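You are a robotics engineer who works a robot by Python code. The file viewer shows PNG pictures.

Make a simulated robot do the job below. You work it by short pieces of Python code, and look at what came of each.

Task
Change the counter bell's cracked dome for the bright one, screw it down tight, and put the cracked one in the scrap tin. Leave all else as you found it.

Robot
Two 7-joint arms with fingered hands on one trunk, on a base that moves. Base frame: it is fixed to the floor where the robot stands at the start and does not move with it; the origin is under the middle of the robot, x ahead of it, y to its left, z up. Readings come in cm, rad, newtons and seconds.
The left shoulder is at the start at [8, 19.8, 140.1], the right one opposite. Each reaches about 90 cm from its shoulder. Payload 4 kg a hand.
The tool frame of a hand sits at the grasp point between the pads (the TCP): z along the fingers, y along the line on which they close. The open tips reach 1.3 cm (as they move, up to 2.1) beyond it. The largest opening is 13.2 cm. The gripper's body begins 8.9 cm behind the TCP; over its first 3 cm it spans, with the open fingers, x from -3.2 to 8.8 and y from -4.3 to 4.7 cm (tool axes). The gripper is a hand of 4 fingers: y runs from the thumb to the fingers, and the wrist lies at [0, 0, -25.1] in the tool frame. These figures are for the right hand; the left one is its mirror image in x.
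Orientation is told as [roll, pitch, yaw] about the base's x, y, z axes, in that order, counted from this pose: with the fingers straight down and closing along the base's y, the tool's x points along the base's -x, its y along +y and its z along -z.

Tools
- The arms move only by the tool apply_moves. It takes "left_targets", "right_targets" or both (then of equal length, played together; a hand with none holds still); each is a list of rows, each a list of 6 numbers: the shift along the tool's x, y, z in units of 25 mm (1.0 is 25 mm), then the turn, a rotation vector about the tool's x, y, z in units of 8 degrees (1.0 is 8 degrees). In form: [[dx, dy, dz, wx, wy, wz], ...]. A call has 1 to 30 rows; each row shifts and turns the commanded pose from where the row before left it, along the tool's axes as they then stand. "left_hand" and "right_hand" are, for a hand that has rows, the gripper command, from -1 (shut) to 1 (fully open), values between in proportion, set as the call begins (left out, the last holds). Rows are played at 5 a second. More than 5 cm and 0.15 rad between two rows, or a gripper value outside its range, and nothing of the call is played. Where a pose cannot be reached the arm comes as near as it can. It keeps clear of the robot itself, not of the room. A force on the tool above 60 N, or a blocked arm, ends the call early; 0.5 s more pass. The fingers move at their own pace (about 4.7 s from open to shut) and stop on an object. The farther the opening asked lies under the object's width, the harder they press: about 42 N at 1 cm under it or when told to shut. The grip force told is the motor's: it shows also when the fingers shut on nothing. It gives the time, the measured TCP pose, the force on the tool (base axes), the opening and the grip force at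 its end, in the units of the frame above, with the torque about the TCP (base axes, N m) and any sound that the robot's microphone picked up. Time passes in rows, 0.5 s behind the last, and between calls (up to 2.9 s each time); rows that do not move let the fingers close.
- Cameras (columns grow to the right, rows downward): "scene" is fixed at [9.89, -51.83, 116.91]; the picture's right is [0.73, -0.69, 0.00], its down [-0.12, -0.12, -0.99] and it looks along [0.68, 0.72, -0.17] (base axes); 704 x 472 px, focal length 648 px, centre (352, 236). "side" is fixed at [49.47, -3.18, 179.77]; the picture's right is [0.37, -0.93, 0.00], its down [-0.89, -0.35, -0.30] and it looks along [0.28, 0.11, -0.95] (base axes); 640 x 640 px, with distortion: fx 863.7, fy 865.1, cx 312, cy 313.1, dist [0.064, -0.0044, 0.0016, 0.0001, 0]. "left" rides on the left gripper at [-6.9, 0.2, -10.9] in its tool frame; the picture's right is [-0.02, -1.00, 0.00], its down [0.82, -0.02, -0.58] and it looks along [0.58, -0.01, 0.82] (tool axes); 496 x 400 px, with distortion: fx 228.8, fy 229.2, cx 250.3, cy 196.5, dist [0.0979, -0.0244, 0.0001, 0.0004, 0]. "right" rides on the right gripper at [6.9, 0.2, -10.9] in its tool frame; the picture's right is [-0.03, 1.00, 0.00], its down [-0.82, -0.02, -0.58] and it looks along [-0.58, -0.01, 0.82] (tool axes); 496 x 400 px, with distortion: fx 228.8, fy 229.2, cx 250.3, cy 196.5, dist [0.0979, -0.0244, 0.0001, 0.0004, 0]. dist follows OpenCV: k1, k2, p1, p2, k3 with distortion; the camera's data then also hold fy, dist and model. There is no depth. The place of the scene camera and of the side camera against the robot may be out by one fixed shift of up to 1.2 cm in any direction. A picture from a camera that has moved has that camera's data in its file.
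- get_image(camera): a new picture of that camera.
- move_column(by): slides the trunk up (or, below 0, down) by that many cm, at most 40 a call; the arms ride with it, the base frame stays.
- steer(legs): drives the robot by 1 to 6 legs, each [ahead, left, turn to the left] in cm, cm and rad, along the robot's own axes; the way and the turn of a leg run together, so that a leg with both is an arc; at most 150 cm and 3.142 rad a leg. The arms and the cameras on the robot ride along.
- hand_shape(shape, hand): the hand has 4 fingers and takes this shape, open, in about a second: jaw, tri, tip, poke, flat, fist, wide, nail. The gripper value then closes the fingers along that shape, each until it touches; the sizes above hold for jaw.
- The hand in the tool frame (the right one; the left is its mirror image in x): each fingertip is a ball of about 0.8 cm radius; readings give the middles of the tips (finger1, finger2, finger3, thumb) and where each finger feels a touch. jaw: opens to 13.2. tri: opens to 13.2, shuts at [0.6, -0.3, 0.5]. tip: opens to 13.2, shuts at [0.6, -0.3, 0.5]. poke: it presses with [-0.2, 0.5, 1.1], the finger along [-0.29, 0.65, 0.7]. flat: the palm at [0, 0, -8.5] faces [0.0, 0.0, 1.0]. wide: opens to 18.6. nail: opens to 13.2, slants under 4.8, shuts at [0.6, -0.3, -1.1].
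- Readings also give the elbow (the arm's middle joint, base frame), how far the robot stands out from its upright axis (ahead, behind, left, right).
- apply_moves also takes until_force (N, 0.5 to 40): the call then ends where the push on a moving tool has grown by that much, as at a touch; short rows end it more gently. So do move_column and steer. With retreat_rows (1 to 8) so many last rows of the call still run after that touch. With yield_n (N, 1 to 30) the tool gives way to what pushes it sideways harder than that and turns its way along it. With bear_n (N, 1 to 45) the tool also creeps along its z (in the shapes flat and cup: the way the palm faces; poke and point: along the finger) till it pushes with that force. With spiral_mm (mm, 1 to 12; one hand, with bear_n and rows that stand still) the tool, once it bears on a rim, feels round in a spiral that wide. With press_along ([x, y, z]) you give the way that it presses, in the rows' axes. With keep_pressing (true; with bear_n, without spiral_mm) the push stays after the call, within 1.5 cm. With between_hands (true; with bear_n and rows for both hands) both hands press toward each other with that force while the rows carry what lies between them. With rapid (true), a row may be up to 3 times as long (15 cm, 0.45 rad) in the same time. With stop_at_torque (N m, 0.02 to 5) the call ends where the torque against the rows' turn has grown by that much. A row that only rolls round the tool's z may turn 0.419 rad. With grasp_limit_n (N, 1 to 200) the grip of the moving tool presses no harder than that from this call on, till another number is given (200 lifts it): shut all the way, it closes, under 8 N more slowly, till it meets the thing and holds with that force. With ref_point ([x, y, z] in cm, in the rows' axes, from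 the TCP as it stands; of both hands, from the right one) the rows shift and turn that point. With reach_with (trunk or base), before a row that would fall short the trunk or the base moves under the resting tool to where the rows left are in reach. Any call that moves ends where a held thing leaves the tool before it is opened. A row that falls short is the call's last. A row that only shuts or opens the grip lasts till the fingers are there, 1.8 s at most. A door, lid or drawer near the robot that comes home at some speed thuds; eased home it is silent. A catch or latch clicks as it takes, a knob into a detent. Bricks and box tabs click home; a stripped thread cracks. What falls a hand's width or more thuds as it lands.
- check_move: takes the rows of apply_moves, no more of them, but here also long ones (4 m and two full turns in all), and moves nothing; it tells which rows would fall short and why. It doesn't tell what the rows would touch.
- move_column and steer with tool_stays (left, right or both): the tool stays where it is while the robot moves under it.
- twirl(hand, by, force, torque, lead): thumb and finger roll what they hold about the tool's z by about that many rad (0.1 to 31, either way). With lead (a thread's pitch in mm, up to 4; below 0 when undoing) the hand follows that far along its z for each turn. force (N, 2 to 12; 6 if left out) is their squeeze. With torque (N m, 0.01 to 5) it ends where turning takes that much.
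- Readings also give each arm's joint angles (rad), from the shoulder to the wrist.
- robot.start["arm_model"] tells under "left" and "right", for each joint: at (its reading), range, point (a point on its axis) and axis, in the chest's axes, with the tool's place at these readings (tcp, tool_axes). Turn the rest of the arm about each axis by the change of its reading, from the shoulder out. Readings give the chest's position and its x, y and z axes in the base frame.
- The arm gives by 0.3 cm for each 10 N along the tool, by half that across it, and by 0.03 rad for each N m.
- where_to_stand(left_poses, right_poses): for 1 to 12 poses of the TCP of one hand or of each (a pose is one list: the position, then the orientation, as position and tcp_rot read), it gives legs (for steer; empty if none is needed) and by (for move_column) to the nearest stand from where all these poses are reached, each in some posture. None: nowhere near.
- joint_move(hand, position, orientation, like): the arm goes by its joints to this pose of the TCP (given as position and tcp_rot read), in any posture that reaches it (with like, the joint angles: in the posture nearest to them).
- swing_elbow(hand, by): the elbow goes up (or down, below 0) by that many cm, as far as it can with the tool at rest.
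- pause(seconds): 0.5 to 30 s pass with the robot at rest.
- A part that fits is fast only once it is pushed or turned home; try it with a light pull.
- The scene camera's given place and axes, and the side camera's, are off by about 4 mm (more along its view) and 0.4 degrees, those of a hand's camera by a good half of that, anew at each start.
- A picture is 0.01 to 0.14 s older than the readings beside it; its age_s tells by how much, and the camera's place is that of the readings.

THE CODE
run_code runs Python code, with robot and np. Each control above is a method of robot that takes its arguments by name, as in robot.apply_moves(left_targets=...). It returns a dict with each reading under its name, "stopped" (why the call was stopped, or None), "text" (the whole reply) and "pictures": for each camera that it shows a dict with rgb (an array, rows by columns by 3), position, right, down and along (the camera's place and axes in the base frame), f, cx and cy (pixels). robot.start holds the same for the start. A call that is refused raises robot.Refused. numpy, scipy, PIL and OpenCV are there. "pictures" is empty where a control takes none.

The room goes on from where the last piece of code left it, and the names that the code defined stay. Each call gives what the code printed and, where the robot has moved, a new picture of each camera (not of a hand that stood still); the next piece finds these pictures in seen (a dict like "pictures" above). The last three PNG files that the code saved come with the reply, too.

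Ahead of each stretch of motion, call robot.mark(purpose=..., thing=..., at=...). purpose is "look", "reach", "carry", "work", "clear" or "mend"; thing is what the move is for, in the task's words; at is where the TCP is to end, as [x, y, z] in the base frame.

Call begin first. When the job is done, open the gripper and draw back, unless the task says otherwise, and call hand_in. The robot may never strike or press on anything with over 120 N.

Request:
begin()

```text
The code runs in /workdir/runs/start0.
time_s: 0.0
left_position: [34.34, 18.08, 99.75]
left_tcp_rot: [0.0, 0.0, -0.001]
left_ft_force: [-0.1, 1.1, 0.5]
left_wrist_torque: [0.03, -0.02, 0.01]
left_opening: 13.18
left_grasp_force: 0.0
left_shape: jaw
left_fingertips: [[-1.77, 7.37, 0.5], [1.8, 7.42, 0.54], [1.83, -7.46, 0.5], [-1.83, -7.42, 0.51]]
left_joint angles: [-0.068, -0.972, 1.424, 1.497, 2.122, 2.543, -2.522]
left_elbow: [4.57, 20.05, 116.95]
right_position: [31.11, -6.97, 106.13]
right_tcp_rot: [0.0, 0.0, 0.001]
right_ft_force: [0.3, -0.5, -0.4]
right_wrist_torque: [0.01, 0.0, 0.04]
right_opening: 13.18
right_grasp_force: 0.1
right_shape: jaw
right_fingertips: [[1.84, 7.3, 0.51], [-1.74, 7.44, 0.52], [-1.74, -7.37, 0.5], [1.77, -7.35, 0.48]]
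right_joint angles: [-0.508, -1.07, 1.66, 1.471, 1.847, 2.861, 0.784]
right_elbow: [6.06, -20.83, 120.07]
trunk travel left (down, up): [-81.0, 3.0]
robot x, y, heading: [-0.09, 0.1, 0.002]
stands out: [43.9, 27.5, 27.5, 34.6]
chest position: [0.14, -0.0, 140.08]
chest axes: [[1.0, 0.0, -0.0006], [0.0, 1.0, -0.0001], [0.0006, 0.0001, 1.0]]
at 0 s; pictures: scene, right, left, side
```

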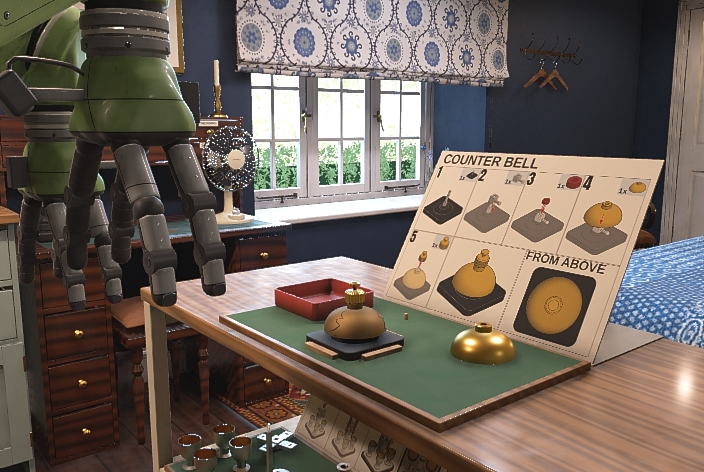

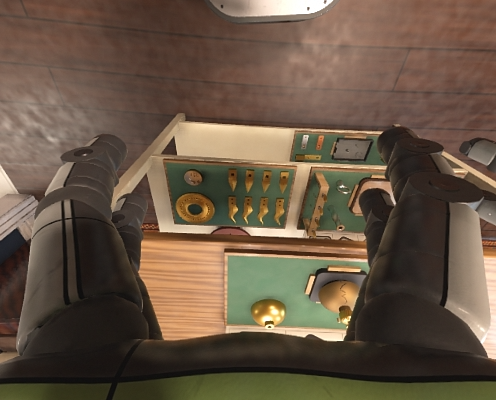

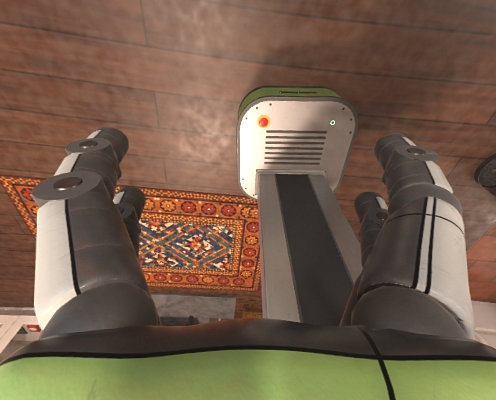

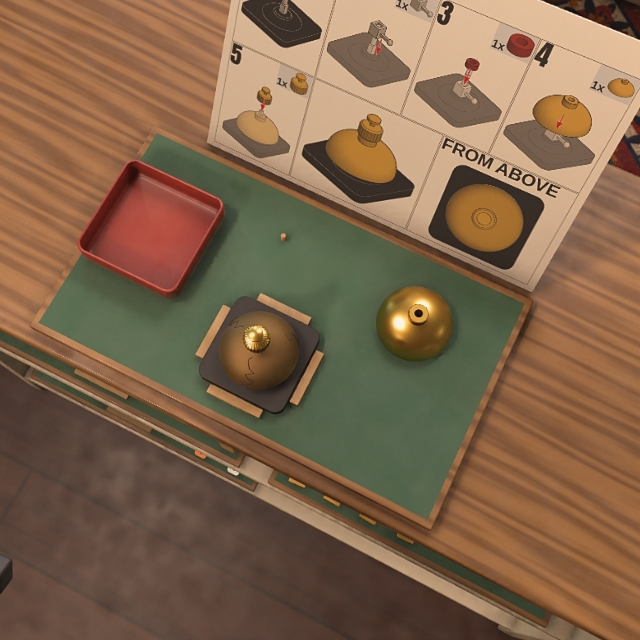

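```python
from PIL import Image
import cv2
print(robot.start.keys())
P=robot.start['pictures']
for k,v in P.items():
    print(k,{a:b for a,b in v.items() if a!='rgb'})
def crop(pic,box,s,name):
    im=Image.fromarray(np.asarray(pic['rgb']).astype(np.uint8)).crop(box)
    im=im.resize((int(im.width*s),int(im.height*s)),Image.BICUBIC); im.save(name)
crop(P['scene'],(380,140,680,370),4,'a.png')
crop(P['scene'],(260,260,540,390),5,'b.png')
crop(P['side'],(180,210,480,440),4,'c.png')
print(robot.start['arm_model'])
```

```text
dict_keys(['stopped', 'text', 'time_s', 'left_position', 'left_tcp_rot', 'left_ft_force', 'left_wrist_torque', 'left_opening', 'left_grasp_force', 'left_shape', 'left_fingertips', 'left_joint angles', 'left_elbow', 'right_position', 'right_tcp_rot', 'right_ft_force', 'right_wrist_torque', 'right_opening', 'right_grasp_force', 'right_shape', 'right_fingertips', 'right_joint angles', 'right_elbow', 'trunk travel left (down, up)', 'robot x, y, heading', 'stands out', 'chest position', 'chest axes', 'pictures', 'arm_model'])
scene {'position': array([  9.89, -51.83, 116.91]), 'right': array([ 0.726 , -0.6877,  0.    ]), 'down': array([-0.1152, -0.1216, -0.9859]), 'along': array([ 0.678 ,  0.7157, -0.1676]), 'f': 648.4, 'cx': 352.0, 'cy': 236.0, 'age_s': 0.039}
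right {'position': array([ 24.05,  -6.82, 117.1 ]), 'right': array([ 2.540e-02,  9.997e-01, -3.000e-04]), 'down': array([ 0.8153, -0.0206,  0.5787]), 'along': array([ 0.5785, -0.0149, -0.8156]), 'f': 228.8, 'cx': 250.3, 'cy': 196.5, 'fy': 229.2, 'dist': array([ 0.0979, -0.0244,  0.0001,  0.0004,  0.    ]), 'model': 'radial', 'age_s': 0.047}
left {'position': array([ 41.3 ,  18.08, 110.83]), 'right': array([ 2.530e-02, -9.997e-01, -7.000e-04]), 'down': array([-0.8159, -0.0211,  0.5778]), 'along': array([-0.5776, -0.014 , -0.8163]), 'f': 228.8, 'cx': 250.3, 'cy': 196.5, 'fy': 229.2, 'dist': array([ 0.0979, -0.0244,  0.0001,  0.0004,  0.    ]), 'model': 'radial', 'age_s': 0.035}
side {'position': array([ 49.47,  -3.18, 179.77]), 'right': array([ 0.3714, -0.9285,  0.    ]), 'down': array([-0.8856, -0.3542, -0.3005]), 'along': array([ 0.279 ,  0.1116, -0.9538]), 'f': 863.7, 'cx': 312.0, 'cy': 313.1, 'fy': 865.1, 'dist': array([ 0.064 , -0.0044,  0.0016,  0.0001,  0.    ]), 'model': 'radial', 'age_s': 0.024}
{'left': {'at': [-0.06772, -0.97232, 1.42436, 1.49784, 2.12319, 2.54347, -2.522], 'range': [[-1.8675, 1.8675], [-1.15192, 2.16421], [-0.45379, 1.65806], [0.03491, 2.56563], [-2.86234, 2.86234], [-2.86234, 2.86234], [-3.00197, 3.00197]], 'point': [[7.91, 19.74, 10.03], [7.91, 19.74, 0.02], [-5.92, 20.68, -9.45], [4.64, 19.96, -22.98], [15.02, 19.26, -22.7], [34.24, 17.96, -15.01], [34.25, 17.96, -22.01]], 'axis': [[-0.0006, -0.0001, 1.0], [-0.0676, -0.9977, -0.0002], [-0.0676, -0.9977, -0.0002], [-0.0676, -0.9977, -0.0002], [-0.9267, 0.0629, -0.3706], [-0.7053, 0.5031, 0.4994], [-0.0011, -0.0001, 1.0]], 'slides': [False, False, False, False, False, False, False], 'tcp': [34.27, 17.96, -40.15], 'tool_axes': [[-1.0, 0.0005, -0.0011], [0.0005, 1.0, 0.0001], [0.0011, 0.0001, -1.0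]]}, 'right': {'at': [-0.50754, -1.06971, 1.65998, 1.47044, 1.84691, 2.8599, 0.78365], 'range': [[-1.8675, 1.8675], [-1.15192, 2.16421], [-0.45379, 1.65806], [0.03491, 2.56563], [-2.86234, 2.86234], [-2.86234, 2.86234], [-3.00197, 3.00197]], 'point': [[7.91, -19.77, 10.02], [7.91, -19.77, 0.02], [-4.95, -26.93, -8.06], [5.84, -20.93, -20.0], [14.85, -15.92, -18.58], [30.84, -7.02, -8.8], [30.85, -7.02, -15.8]], 'axis': [[0.0006, 0.0001, -1.0], [0.486, -0.874, 0.0002], [0.486, -0.874, 0.0002], [0.486, -0.874, 0.0002], [0.7708, 0.4287, 0.4712], [0.6139, 0.6115, -0.4992], [0.0012, 0.0004, -1.0]], 'slides': [False, False, False, False, False, False, False], 'tcp': [30.87, -7.01, -33.93], 'tool_axes': [[-1.0, 0.0, -0.0012], [0.0, 1.0, 0.0004], [0.0012, 0.0004, -1.0]]}}
at 0 s; pictures: a.png, b.png, c.png
```

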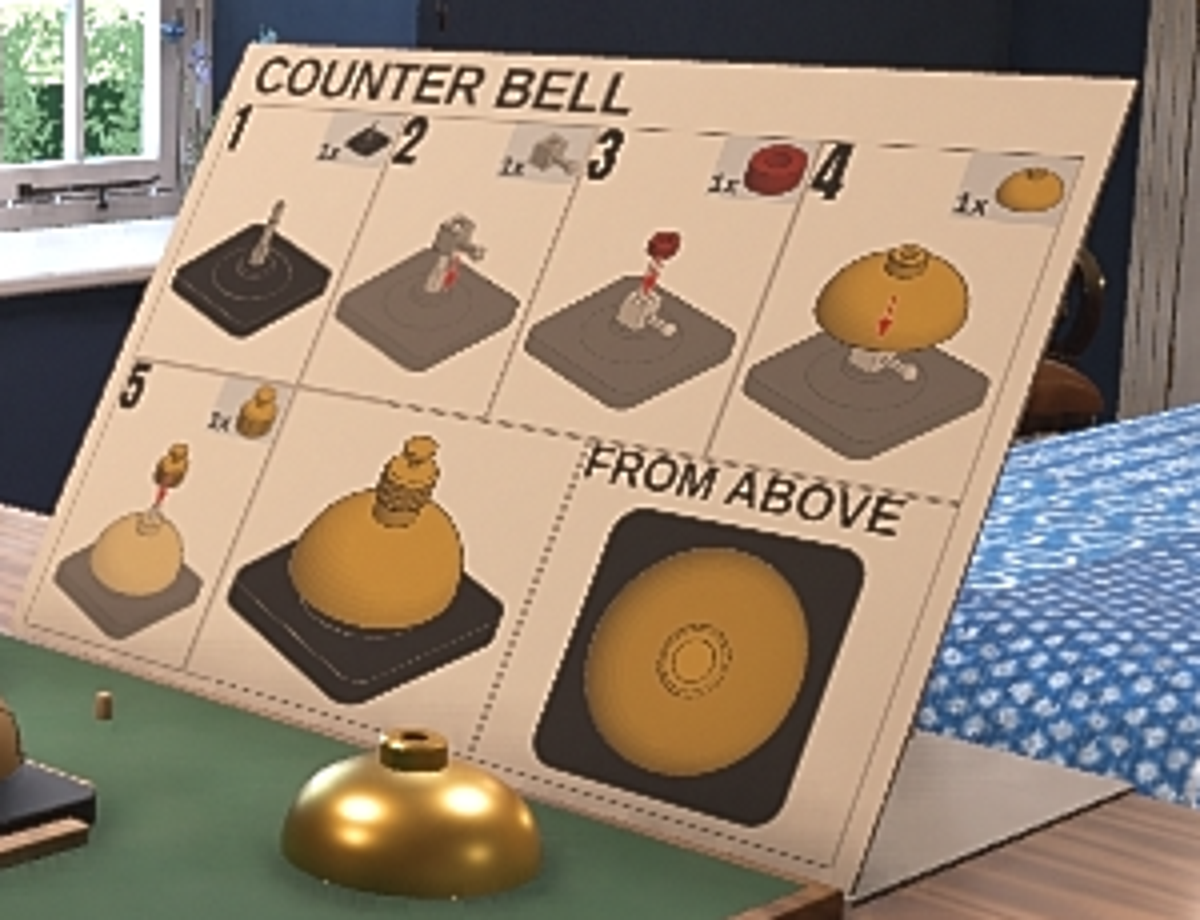

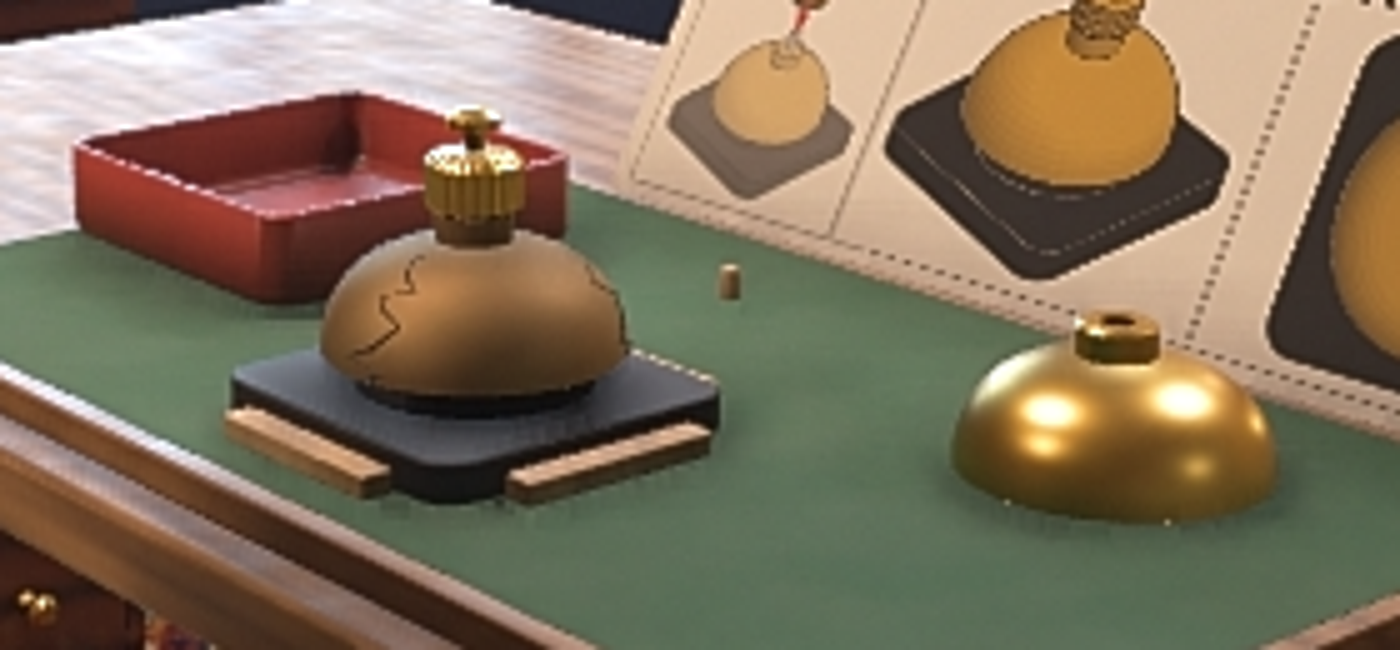

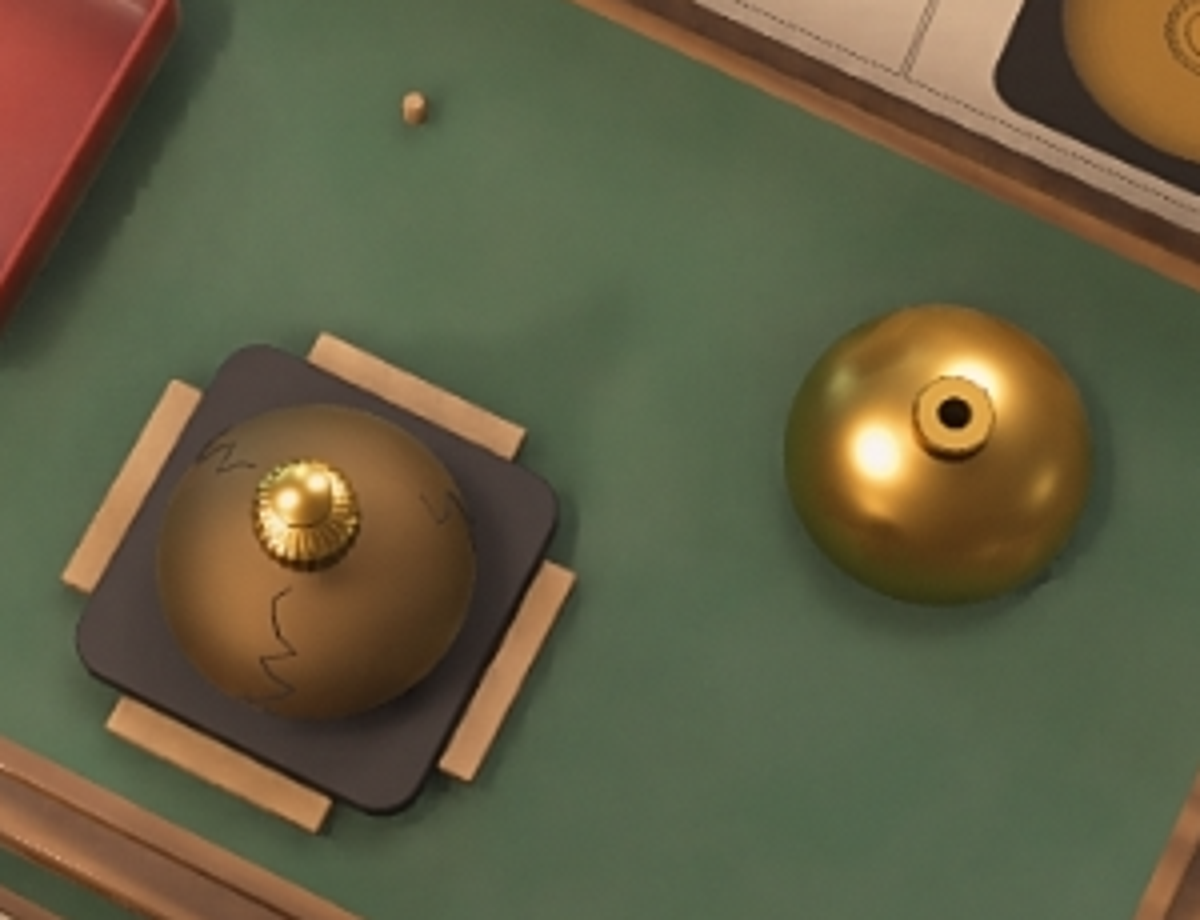

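```python
crop(P['side'],(200,0,640,290),3,'a.png')
crop(P['scene'],(325,272,415,352),12,'b.png')
crop(P['side'],(210,300,310,400),10,'c.png')
```

```text
at 0 s; pictures: a.png, b.png, c.png
```

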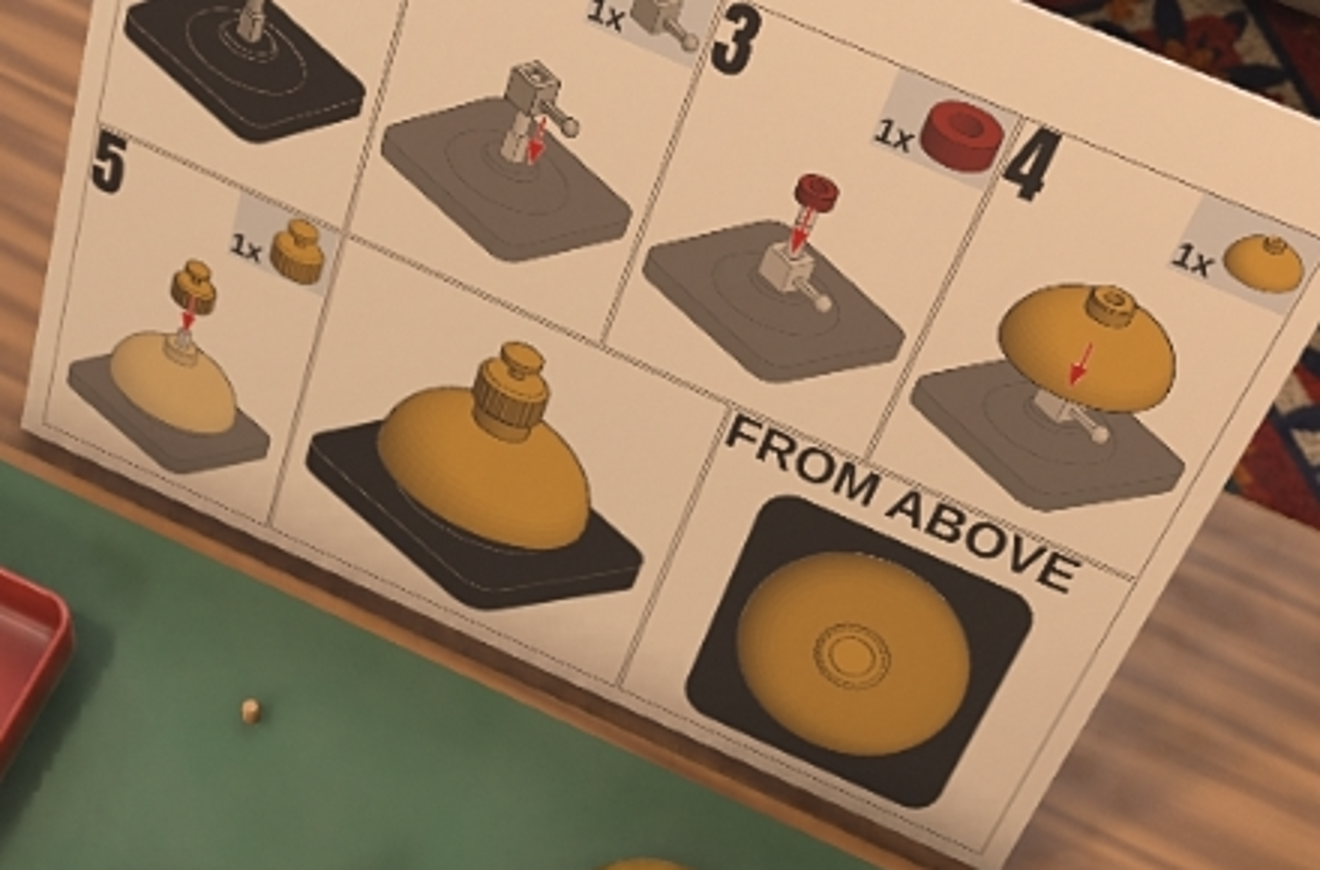

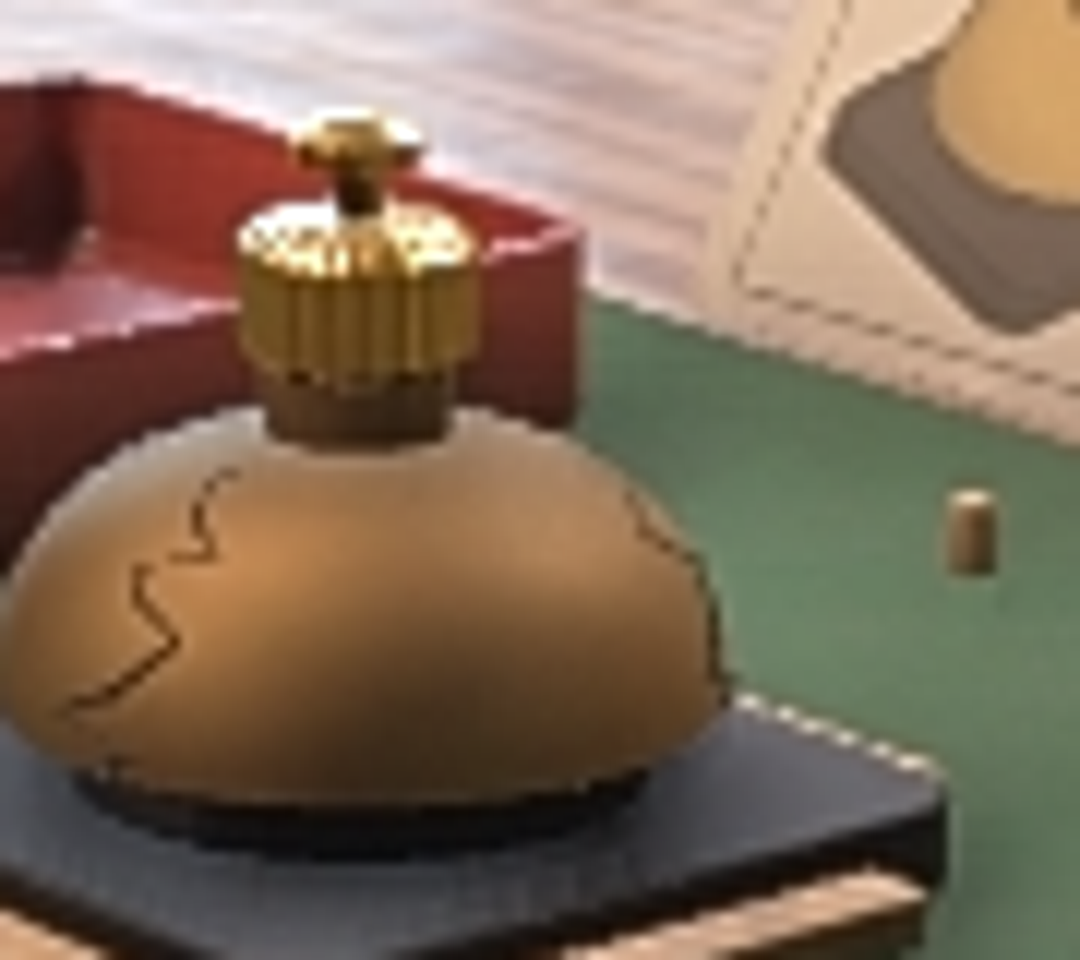

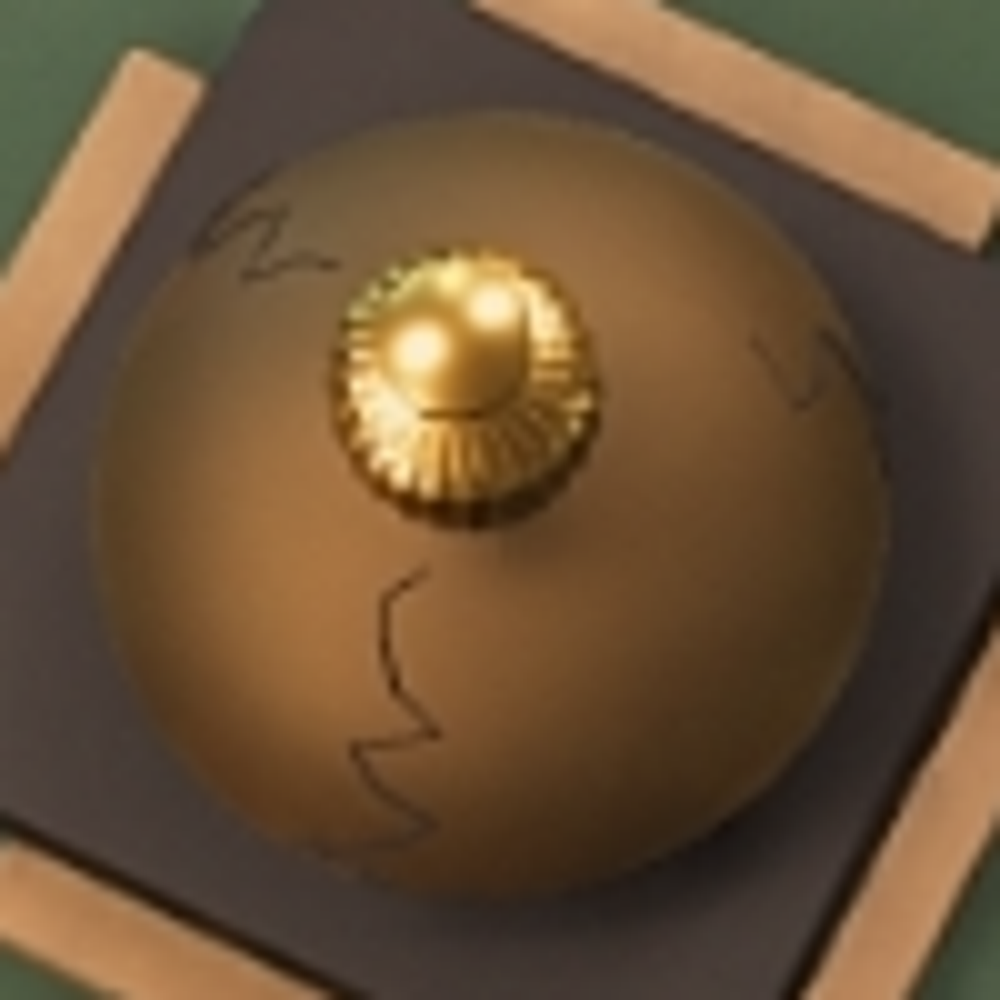

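```python
from scipy.spatial.transform import Rotation as Rot
from scipy.optimize import least_squares
def ray(pic,u,v):
    f=pic['f']; fy=pic.get('fy',f)
    if 'dist' in pic:
        K=np.array([[f,0,pic['cx']],[0,fy,pic['cy']],[0,0,1.]])
        x,y=cv2.undistortPoints(np.array([[[u,v]]],float),K,np.array(pic['dist'],float))[0,0]
    else:
        x,y=(u-pic['cx'])/f,(v-pic['cy'])/fy
    d=np.array(pic['right'])*x+np.array(pic['down'])*y+np.array(pic['along'])
    return np.array(pic['position'],float),d/np.linalg.norm(d)
def proj(pic,p):
    p=np.atleast_2d(np.array(p,float))-np.array(pic['position'])
    z=p@np.array(pic['along']); x=p@np.array(pic['right'])/z; y=p@np.array(pic['down'])/z
    f=pic['f']; fy=pic.get('fy',f)
    if 'dist' in pic:
        k1,k2,p1,p2,k3=pic['dist']; r=x*x+y*y; s=1+k1*r+k2*r*r+k3*r**3
        x,y=x*s+2*p1*x*y+p2*(r+2*x*x), y*s+p1*(r+2*y*y)+2*p2*x*y
    return np.squeeze(np.c_[x*f+pic['cx'],y*fy+pic['cy']])
def tri(*rays):
    A=np.zeros((3,3));b=np.zeros(3)
    for o,d in rays:
        M=np.eye(3)-np.outer(d,d);A+=M;b+=M@o
    p=np.linalg.solve(A,b)
    return p,[np.linalg.norm(np.cross(p-o,d)) for o,d in rays]
def onz(pic,u,v,z):
    o,d=ray(pic,u,v); return o+d*(z-o[2])/d[2]
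np.set_printoptions(precision=3,suppress=True)
S,D=P['scene'],P['side']
F={'knobtop':((354.8,283.6),(255.3,333.8)),'brighttop':((483.6,324.4),(418.5,313.25)),'pegtop':((406,313.4),(283.5,235.5)),
 'traycorner_nr':((440,422),(432,529)),'traycorner_fr':((590,363),(533,295)),'traycorner_nl':((220,317),(31,325))}
for k,(a,b) in F.items():
    print(k,tri(ray(S,*a),ray(D,*b)))
def avg(cam,n=8):
    ps=[robot.get_image(camera=cam)['pictures'][cam] for i in range(n)]
    p=dict(ps[-1]); p['rgb']=np.mean([np.asarray(q['rgb'],float) for q in ps],0).round().astype(np.uint8); return p
S0=avg('scene');D0=avg('side');R0=avg('right')
crop(S0,(440,310,530,375),12,'a.png')
crop(D0,(370,275,465,370),10,'b.png')
crop(R0,(220,245,380,345),8,'c.png')
```

```text
knobtop (array([70.008, 11.17 , 95.44 ]), [np.float64(0.06964516822078999), np.float64(0.06964516822080205)])
brighttop (array([79.773, -3.479, 90.822]), [np.float64(0.04627773482096796), np.float64(0.04627773482098656)])
pegtop (array([83.902, 14.039, 87.742]), [np.float64(0.08210630267716974), np.float64(0.0821063026771721)])
traycorner_nr (array([ 59.481, -12.628,  86.86 ]), [np.float64(0.01315655438622958), np.float64(0.013156554386222074)])
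traycorner_fr (array([ 88.058, -14.68 ,  86.38 ]), [np.float64(0.10560447293404489), np.float64(0.10560447293403448)])
traycorner_nl (array([63.896, 36.404, 86.423]), [np.float64(0.12217272222979142), np.float64(0.12217272222977797)])
at 0 s; pictures: a.png, b.png, c.png
```

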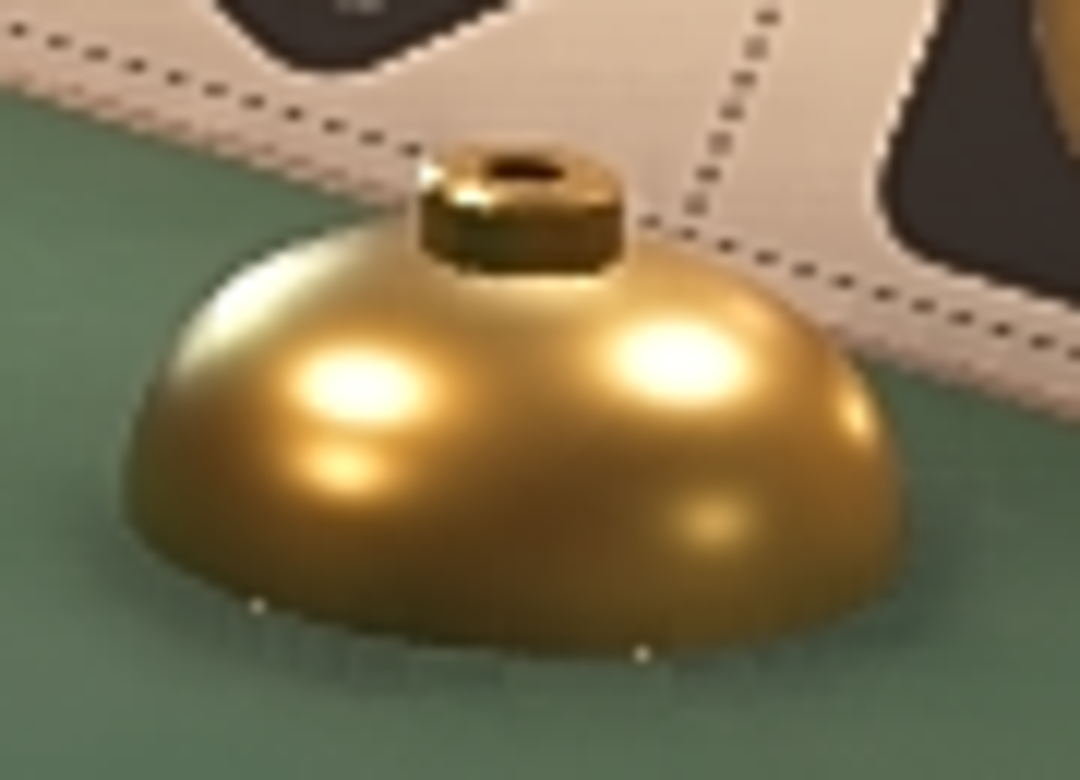

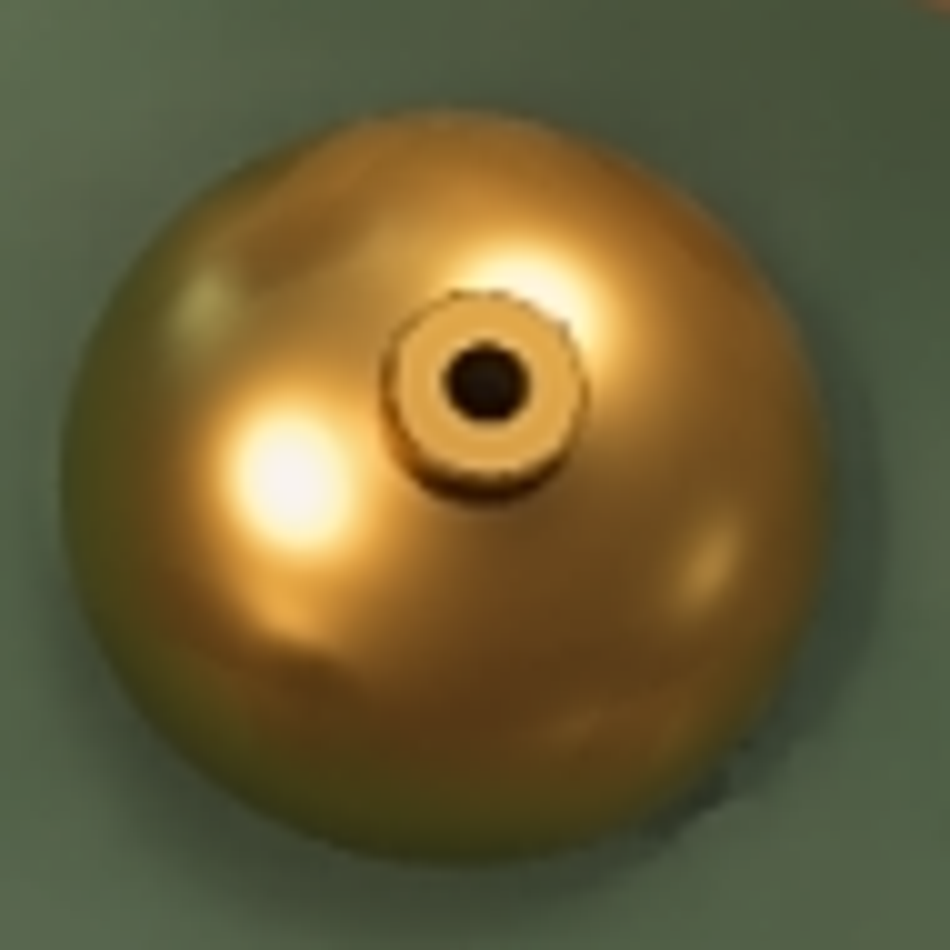

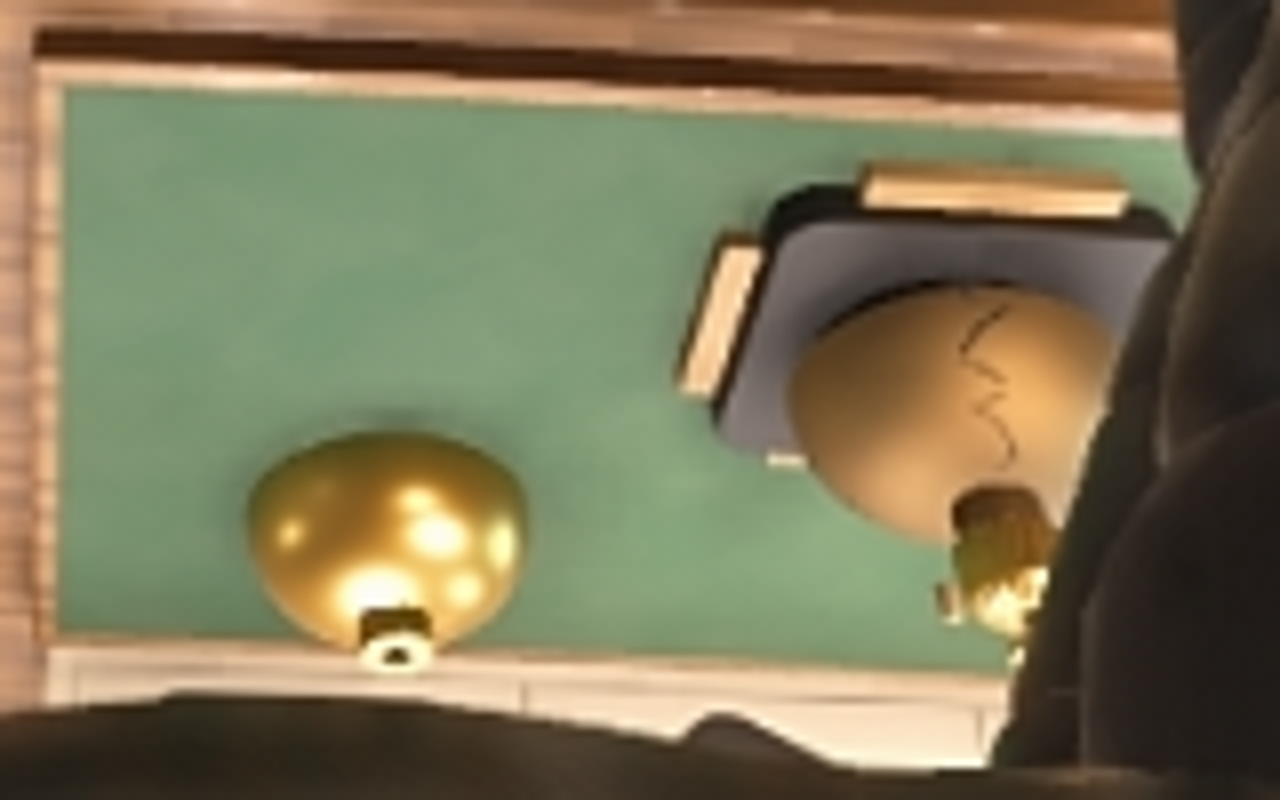

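```python
# tin rim corners (scene, side)
T={'nr':((260+272/5,260+219/5),(174,295)),'nl':((260+75/5,260+146/5),(78,247)),'fl':((260+352/5,260+92/5),(132,160)),'fr':((260+569/5,260+155/5),(224,202))}
for k,(a,b) in T.items(): print(k,tri(ray(S,*a),ray(D,*b)))
for uv in [(0,332),(300,482),(600,630)]: print('edge',onz(D,*uv,85.2))
print('bright via right+side',tri(ray(R0,220+396/8-.5,245+654/8-.5),ray(D,418.2,312.8)))
L=[[70,11.2,90,0,0,0],[70,11.2,99,0,0,0],[79,28,90,0,0,0],[79.8,-3.5,88,0,0,0],[79.8,-3.5,99,0,0,0]]
Rr=[[70,11.2,94,0,0,0],[70,11.2,102,0,0,0]]
r=robot.where_to_stand(left_poses=L); print(r['text'] if r else r)
r=robot.where_to_stand(right_poses=Rr); print(r['text'] if r else r)
AM=robot.start['arm_model']
def fk(h,q):
    m=AM[h]; pts=np.array(m['point'],float); ax=np.array(m['axis'],float); tcp=np.array(m['tcp'],float); A=np.array(m['tool_axes'],float)
    for i in range(7):
        Rm=Rot.from_rotvec(ax[i]/np.linalg.norm(ax[i])*(q[i]-m['at'][i])).as_matrix(); c=pts[i].copy()
        pts[i+1:]=(pts[i+1:]-c)@Rm.T+c; ax[i+1:]=ax[i+1:]@Rm.T; tcp=Rm@(tcp-c)+c; A=A@Rm.T
    return tcp,A.T,pts
R_0=np.diag([-1.,1,-1])
def Rof(rpy): return Rot.from_euler('xyz',rpy).as_matrix()@R_0
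def ik(h,p,rpy,chest,q0=None):
    m=AM[h]; lo,hi=np.array(m['range']).T; q0=np.clip(np.array(m['at']) if q0 is None else q0,lo+.01,hi-.01)
    def res(q):
        t,A,_=fk(h,q); return np.r_[t+chest-p,30*Rot.from_matrix(A@Rof(rpy).T).as_rotvec(),0.05*(q-q0)]
    s=least_squares(res,q0,bounds=(lo,hi)); return s.x,np.linalg.norm(s.fun[:6])
for chest in [(20,0,140),(20,0,132),(22,3,135)]:
    print(chest)
    for p in L: print(' L',p[:3],*ik('left',np.array(p[:3]),p[3:],np.array(chest)))
    for p in Rr: print(' R',p[:3],*ik('right',np.array(p[:3]),p[3:],np.array(chest)))
```

```text
nr (array([72.046, 22.156, 89.947]), [np.float64(0.017529502054094204), np.float64(0.017529502054076655)])
nl (array([73.413, 34.332, 89.755]), [np.float64(0.16081331403728555), np.float64(0.16081331403725074)])
fl (array([85.246, 33.416, 89.84 ]), [np.float64(0.03384539912092281), np.float64(0.03384539912093156)])
fr (array([84.32 , 21.506, 89.908]), [np.float64(0.014931882245398804), np.float64(0.014931882245395761)])
edge [61.969 39.828 85.2  ]
edge [58.955  2.009 85.2  ]
edge [ 56.767 -31.73   85.2  ]
bright via right+side (array([80.062, -3.664, 90.043]), [np.float64(0.266055163371573), np.float64(0.2660551633715712)])
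legs: [[30.0, 0.0, 0.0], [0.0, 0.0, -0.262]]
by: 0.0
legs: [[22.5, 7.5, 0.0]]
by: 0.0
(20, 0, 140)
 L [70, 11.2, 90] [-0.2   -0.117  0.88   0.972  2.392  2.155 -2.12 ] 0.00024795796878130554
 L [70, 11.2, 99] [-0.2   -0.16   1.116  0.976  2.152  2.507 -2.36 ] 0.00019831641436241098
 L [79, 28, 90] [ 0.16   0.331  0.599  0.697  2.484  1.992 -2.389] 0.000501078584007441
 L [79.8, -3.5, 88] [-0.421  0.744  0.196  0.499  2.611  1.73  -1.68 ] 0.001400963972944789
 L [79.8, -3.5, 99] [-0.421  0.604  0.51   0.642  2.372  2.189 -1.919] 0.0006707905279956258
 R [70, 11.2, 94] [-0.635  0.338  0.646  0.744  2.398  2.145  1.462] 0.0005523431220969653
 R [70, 11.2, 102] [-0.634  0.341  0.78   0.795  2.176  2.475  1.24 ] 0.0004624419290153055
(20, 0, 132)
 L [70, 11.2, 90] [-0.2   -0.157  1.085  0.985  2.181  2.469 -2.331] 0.0001995928549303154
 L [70, 11.2, 99] [-0.2   -0.186  1.445  0.77   1.946  2.753 -2.566] 0.00027564355664437085
 L [79, 28, 90] [ 0.16   0.287  0.792  0.737  2.308  2.29  -2.565] 0.00038830644389407476
 L [79.8, -3.5, 88] [-0.421  0.615  0.448  0.619  2.44   2.074 -1.852] 0.0007512811927538128
 L [79.8, -3.5, 99] [-0.421  0.627  0.647  0.649  2.167  2.488 -2.125] 0.0005601032955932729
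 R [70, 11.2, 94] [-0.634  0.341  0.78   0.795  2.176  2.475  1.24 ] 0.0004624419290153055
 R [70, 11.2, 102] [-0.634  0.389  0.951  0.712  1.874  2.832  0.937] 0.0004152889141270982
(22, 3, 135)
 L [70, 11.2, 90] [-0.28  -0.199  1.023  1.039  2.253  2.371 -2.18 ] 0.00019668539068040222
 L [70, 11.2, 99] [-0.28  -0.243  1.345  0.91   1.995  2.698 -2.438] 0.0002134345387057604
 L [79, 28, 90] [ 0.107  0.167  0.819  0.798  2.344  2.234 -2.476] 0.0003408796578414601
 L [79.8, -3.5, 88] [-0.484  0.607  0.402  0.607  2.493  1.976 -1.735] 0.0008142793984162165
 L [79.8, -3.5, 99] [-0.484  0.582  0.62   0.676  2.232  2.4   -1.997] 0.0005623929202666607
 R [70, 11.2, 94] [-0.609  0.157  0.863  0.878  2.204  2.438  1.242] 0.0003764840818572073
 R [70, 11.2, 102] [-0.609  0.182  1.053  0.81   1.9    2.803  0.938] 0.00033118902076688947
at 0 s; pictures: scene, side
```

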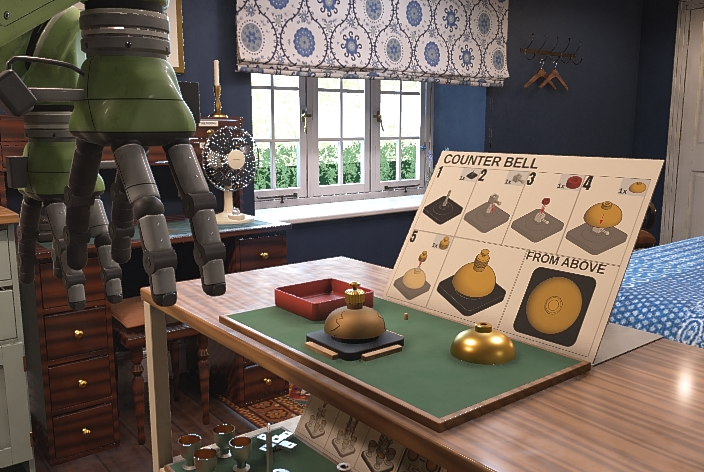

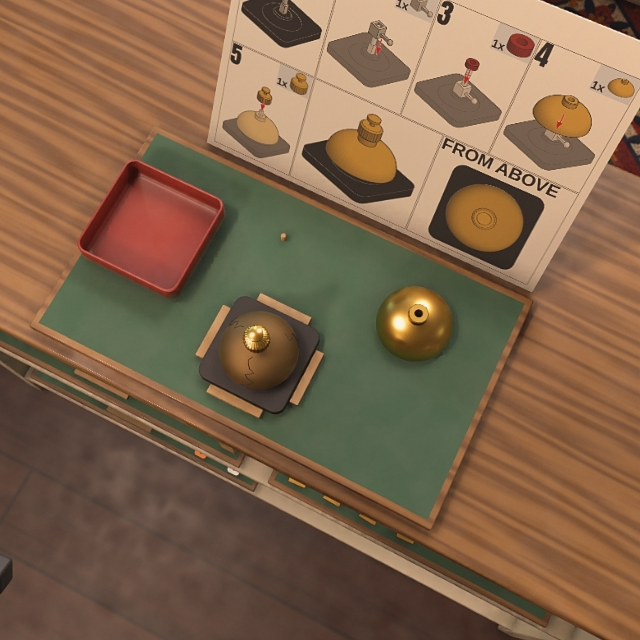

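```python
from PIL import ImageDraw
def circ(c,r,n=90):
    t=np.linspace(0,2*np.pi,n); return np.c_[c[0]+r*np.cos(t),c[1]+r*np.sin(t),np.full(n,c[2])]
def over(pic,box,s,name,curves,col=(0,255,255)):
    im=Image.fromarray(np.asarray(pic['rgb']).astype(np.uint8)).crop(box)
    im=im.resize((int(im.width*s),int(im.height*s)),Image.BICUBIC); d=ImageDraw.Draw(im)
    for c in curves:
        uv=np.atleast_2d(proj(pic,c)); uv=(uv-np.array(box[:2]))*s
        for u,v in uv: d.ellipse([u-1,v-1,u+1,v+1],fill=col)
    if name: im.save(name)
    return im
bx,by,bz=79.773,-3.479,90.822
def dome(bx,by,top,a=4.3,b=3.45,h=4.1):
    z0=top-h
    cs=[circ((bx,by,z0+b*np.sin(t)),a*np.cos(t)) for t in np.radians([0,15,30,45,60])]
    return cs+[circ((bx,by,top),1.1,40),circ((bx,by,top-0.75),1.1,40),circ((bx,by,top),.45,20)]
over(S0,(440,310,530,375),12,'a.png',dome(bx,by,bz))
cx,cy=70.03,11.17
nut=[circ((cx,cy,93.0),1.38,40),circ((cx,cy,94.4),1.38,40),circ((cx,cy,95.44),.78,30)]
over(S0,(315,272,405,352),12,'b.png',dome(cx,cy,93.0)+nut)
over(D0,(210,275,465,400),5,'c.png',dome(cx,cy,93.0)[:1]+nut+dome(bx,by,bz)[:1]+dome(bx,by,bz)[-3:])
```

```text
at 0 s; pictures: a.png, b.png, c.png
```

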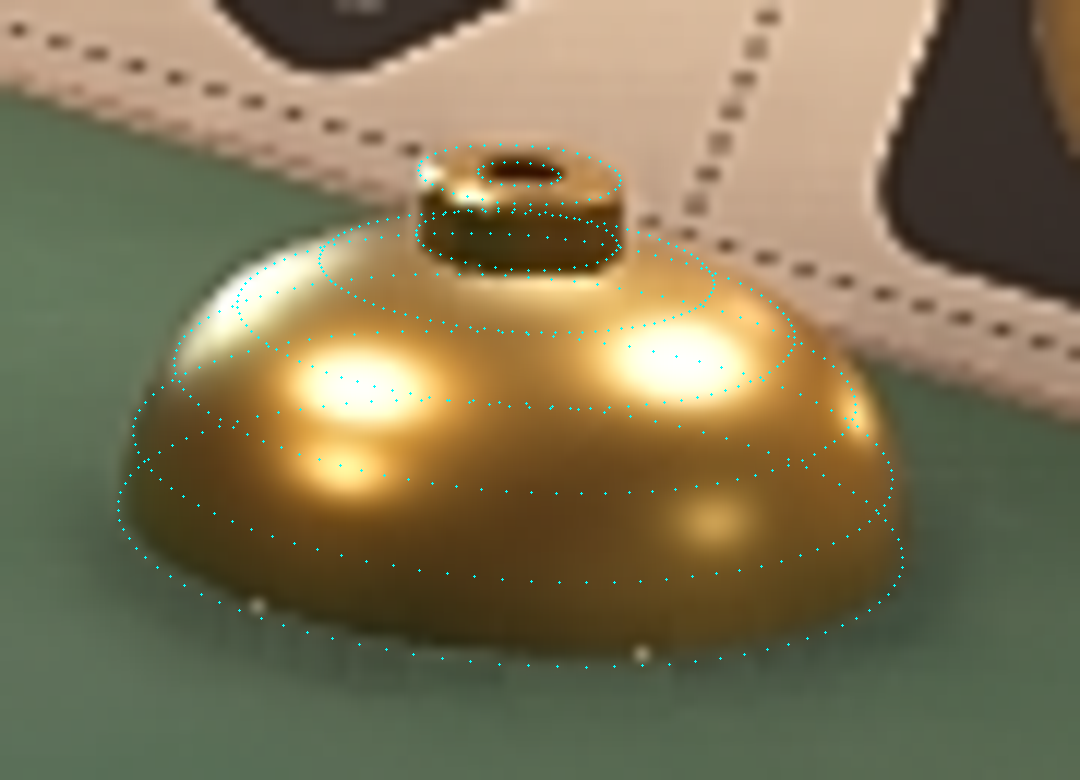

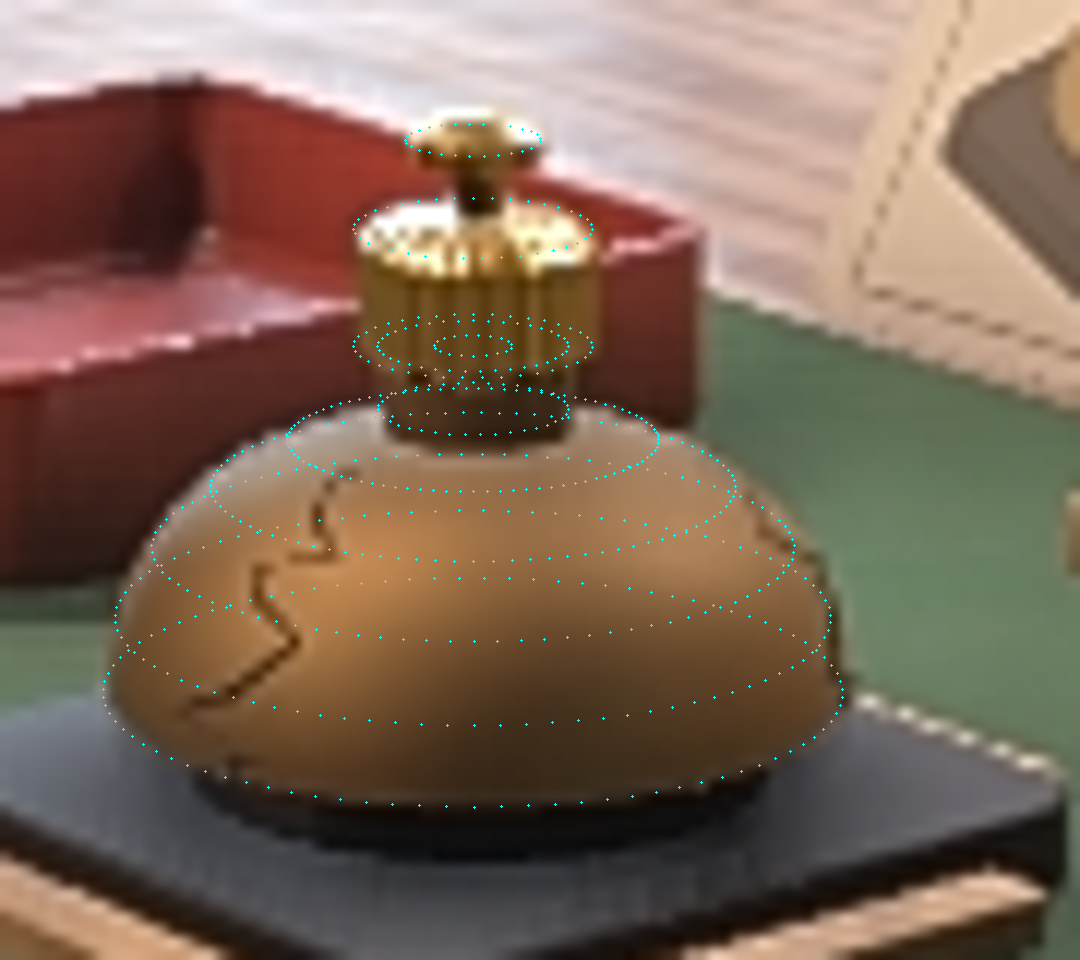

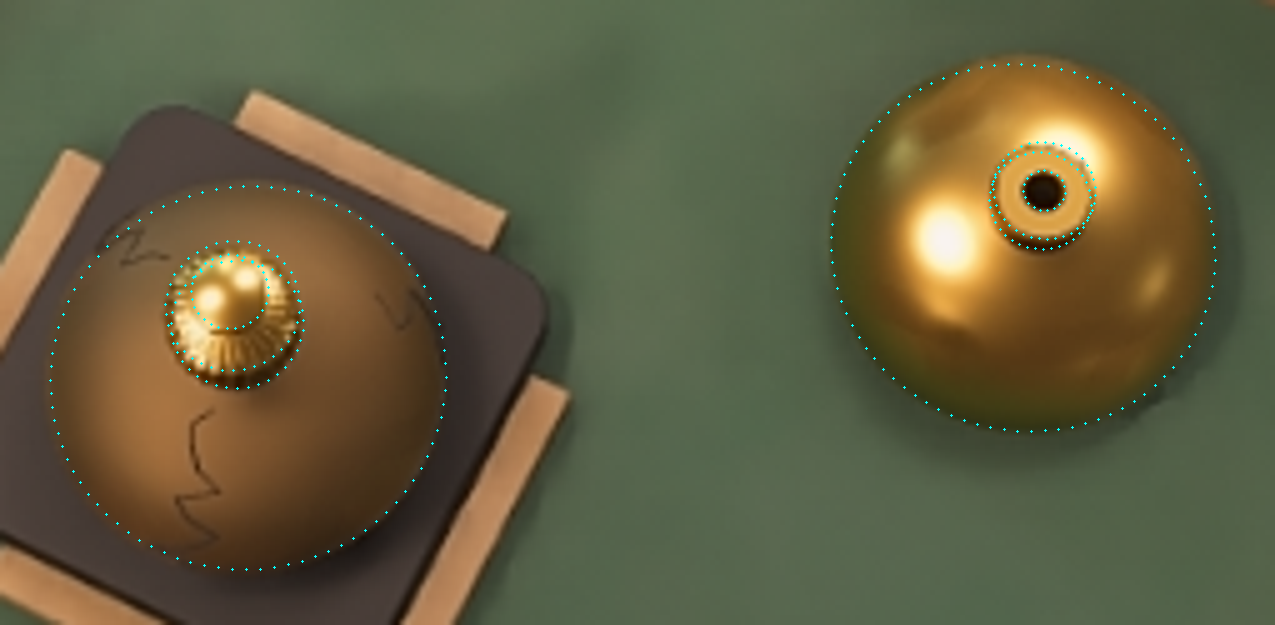

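```python
st=dict(robot.start)
def upd(r,show=True):
    st.update({k:v for k,v in r.items() if k!='pictures'})
    if show: print(r['text'])
    return r
robot.mark(purpose='reach',thing="counter bell's cap nut",at=[54.5,-9.4,106.1])
upd(robot.steer(legs=[[24,1,-0.08]]))
upd(robot.hand_shape(shape='tip',hand='right'))
```

```text
time_s: 2.5
left_position: [60.28, 15.08, 99.8]
left_tcp_rot: [0.001, 0.004, -0.08]
left_ft_force: [-0.4, -0.6, 0.7]
left_wrist_torque: [-0.01, 0.01, -0.01]
left_opening: 13.18
left_grasp_force: 0.1
left_shape: jaw
left_fingertips: [[-1.77, 7.37, 0.5], [1.8, 7.42, 0.54], [1.83, -7.46, 0.5], [-1.83, -7.42, 0.51]]
left_joint angles: [-0.068, -0.97, 1.426, 1.496, 2.122, 2.545, -2.522]
left_elbow: [31.1, 19.56, 116.84]
right_position: [55.03, -9.41, 106.0]
right_tcp_rot: [0.0, 0.002, -0.081]
right_ft_force: [-0.1, -0.1, -0.3]
right_wrist_torque: [-0.03, 0.01, 0.01]
right_opening: 13.18
right_grasp_force: 0.0
right_shape: jaw
right_fingertips: [[1.84, 7.3, 0.51], [-1.74, 7.44, 0.52], [-1.74, -7.37, 0.5], [1.77, -7.35, 0.48]]
right_joint angles: [-0.508, -1.068, 1.66, 1.468, 1.847, 2.861, 0.784]
right_elbow: [28.48, -21.56, 119.76]
trunk travel left (down, up): [-81.0, 3.0]
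robot x, y, heading: [24.57, 0.12, -0.082]
stands out: [44.1, 27.5, 27.5, 34.6]
chest position: [24.86, -0.09, 140.06]
chest axes: [[0.9967, -0.0808, -0.0023], [0.0808, 0.9967, -0.0001], [0.0023, -0.0001, 1.0]]
time_s: 3.4
left_position: [60.2, 15.13, 99.76]
left_tcp_rot: [0.001, 0.002, -0.08]
left_ft_force: [-1.3, 0.1, 1.0]
left_wrist_torque: [0.02, -0.01, 0.02]
left_opening: 13.18
left_grasp_force: 0.1
left_shape: jaw
left_fingertips: [[-1.77, 7.37, 0.5], [1.8, 7.42, 0.54], [1.83, -7.46, 0.5], [-1.83, -7.42, 0.51]]
left_joint angles: [-0.068, -0.972, 1.424, 1.496, 2.122, 2.545, -2.522]
left_elbow: [30.75, 19.64, 116.87]
right_position: [54.79, -9.47, 106.16]
right_tcp_rot: [0.0, 0.0, -0.081]
right_ft_force: [0.6, -0.5, -0.8]
right_wrist_torque: [0.01, 0.02, -0.04]
right_opening: 13.18
right_grasp_force: 0.1
right_shape: tip
right_fingertips: [[1.84, 7.3, 0.51], [-1.74, 7.44, 0.52], [-1.74, -7.37, 0.5], [1.77, -7.35, 0.48]]
right_joint angles: [-0.508, -1.068, 1.66, 1.47, 1.847, 2.861, 0.784]
right_elbow: [28.48, -21.56, 119.76]
trunk travel left (down, up): [-81.0, 3.0]
robot x, y, heading: [24.56, 0.12, -0.082]
stands out: [43.9, 27.5, 27.5, 34.6]
chest position: [24.61, -0.02, 140.04]
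chest axes: [[0.9967, -0.0808, -0.0006], [0.0808, 0.9967, -0.0001], [0.0006, 0.0001, 1.0]]
at 3 s; pictures: scene, right, left, side
```

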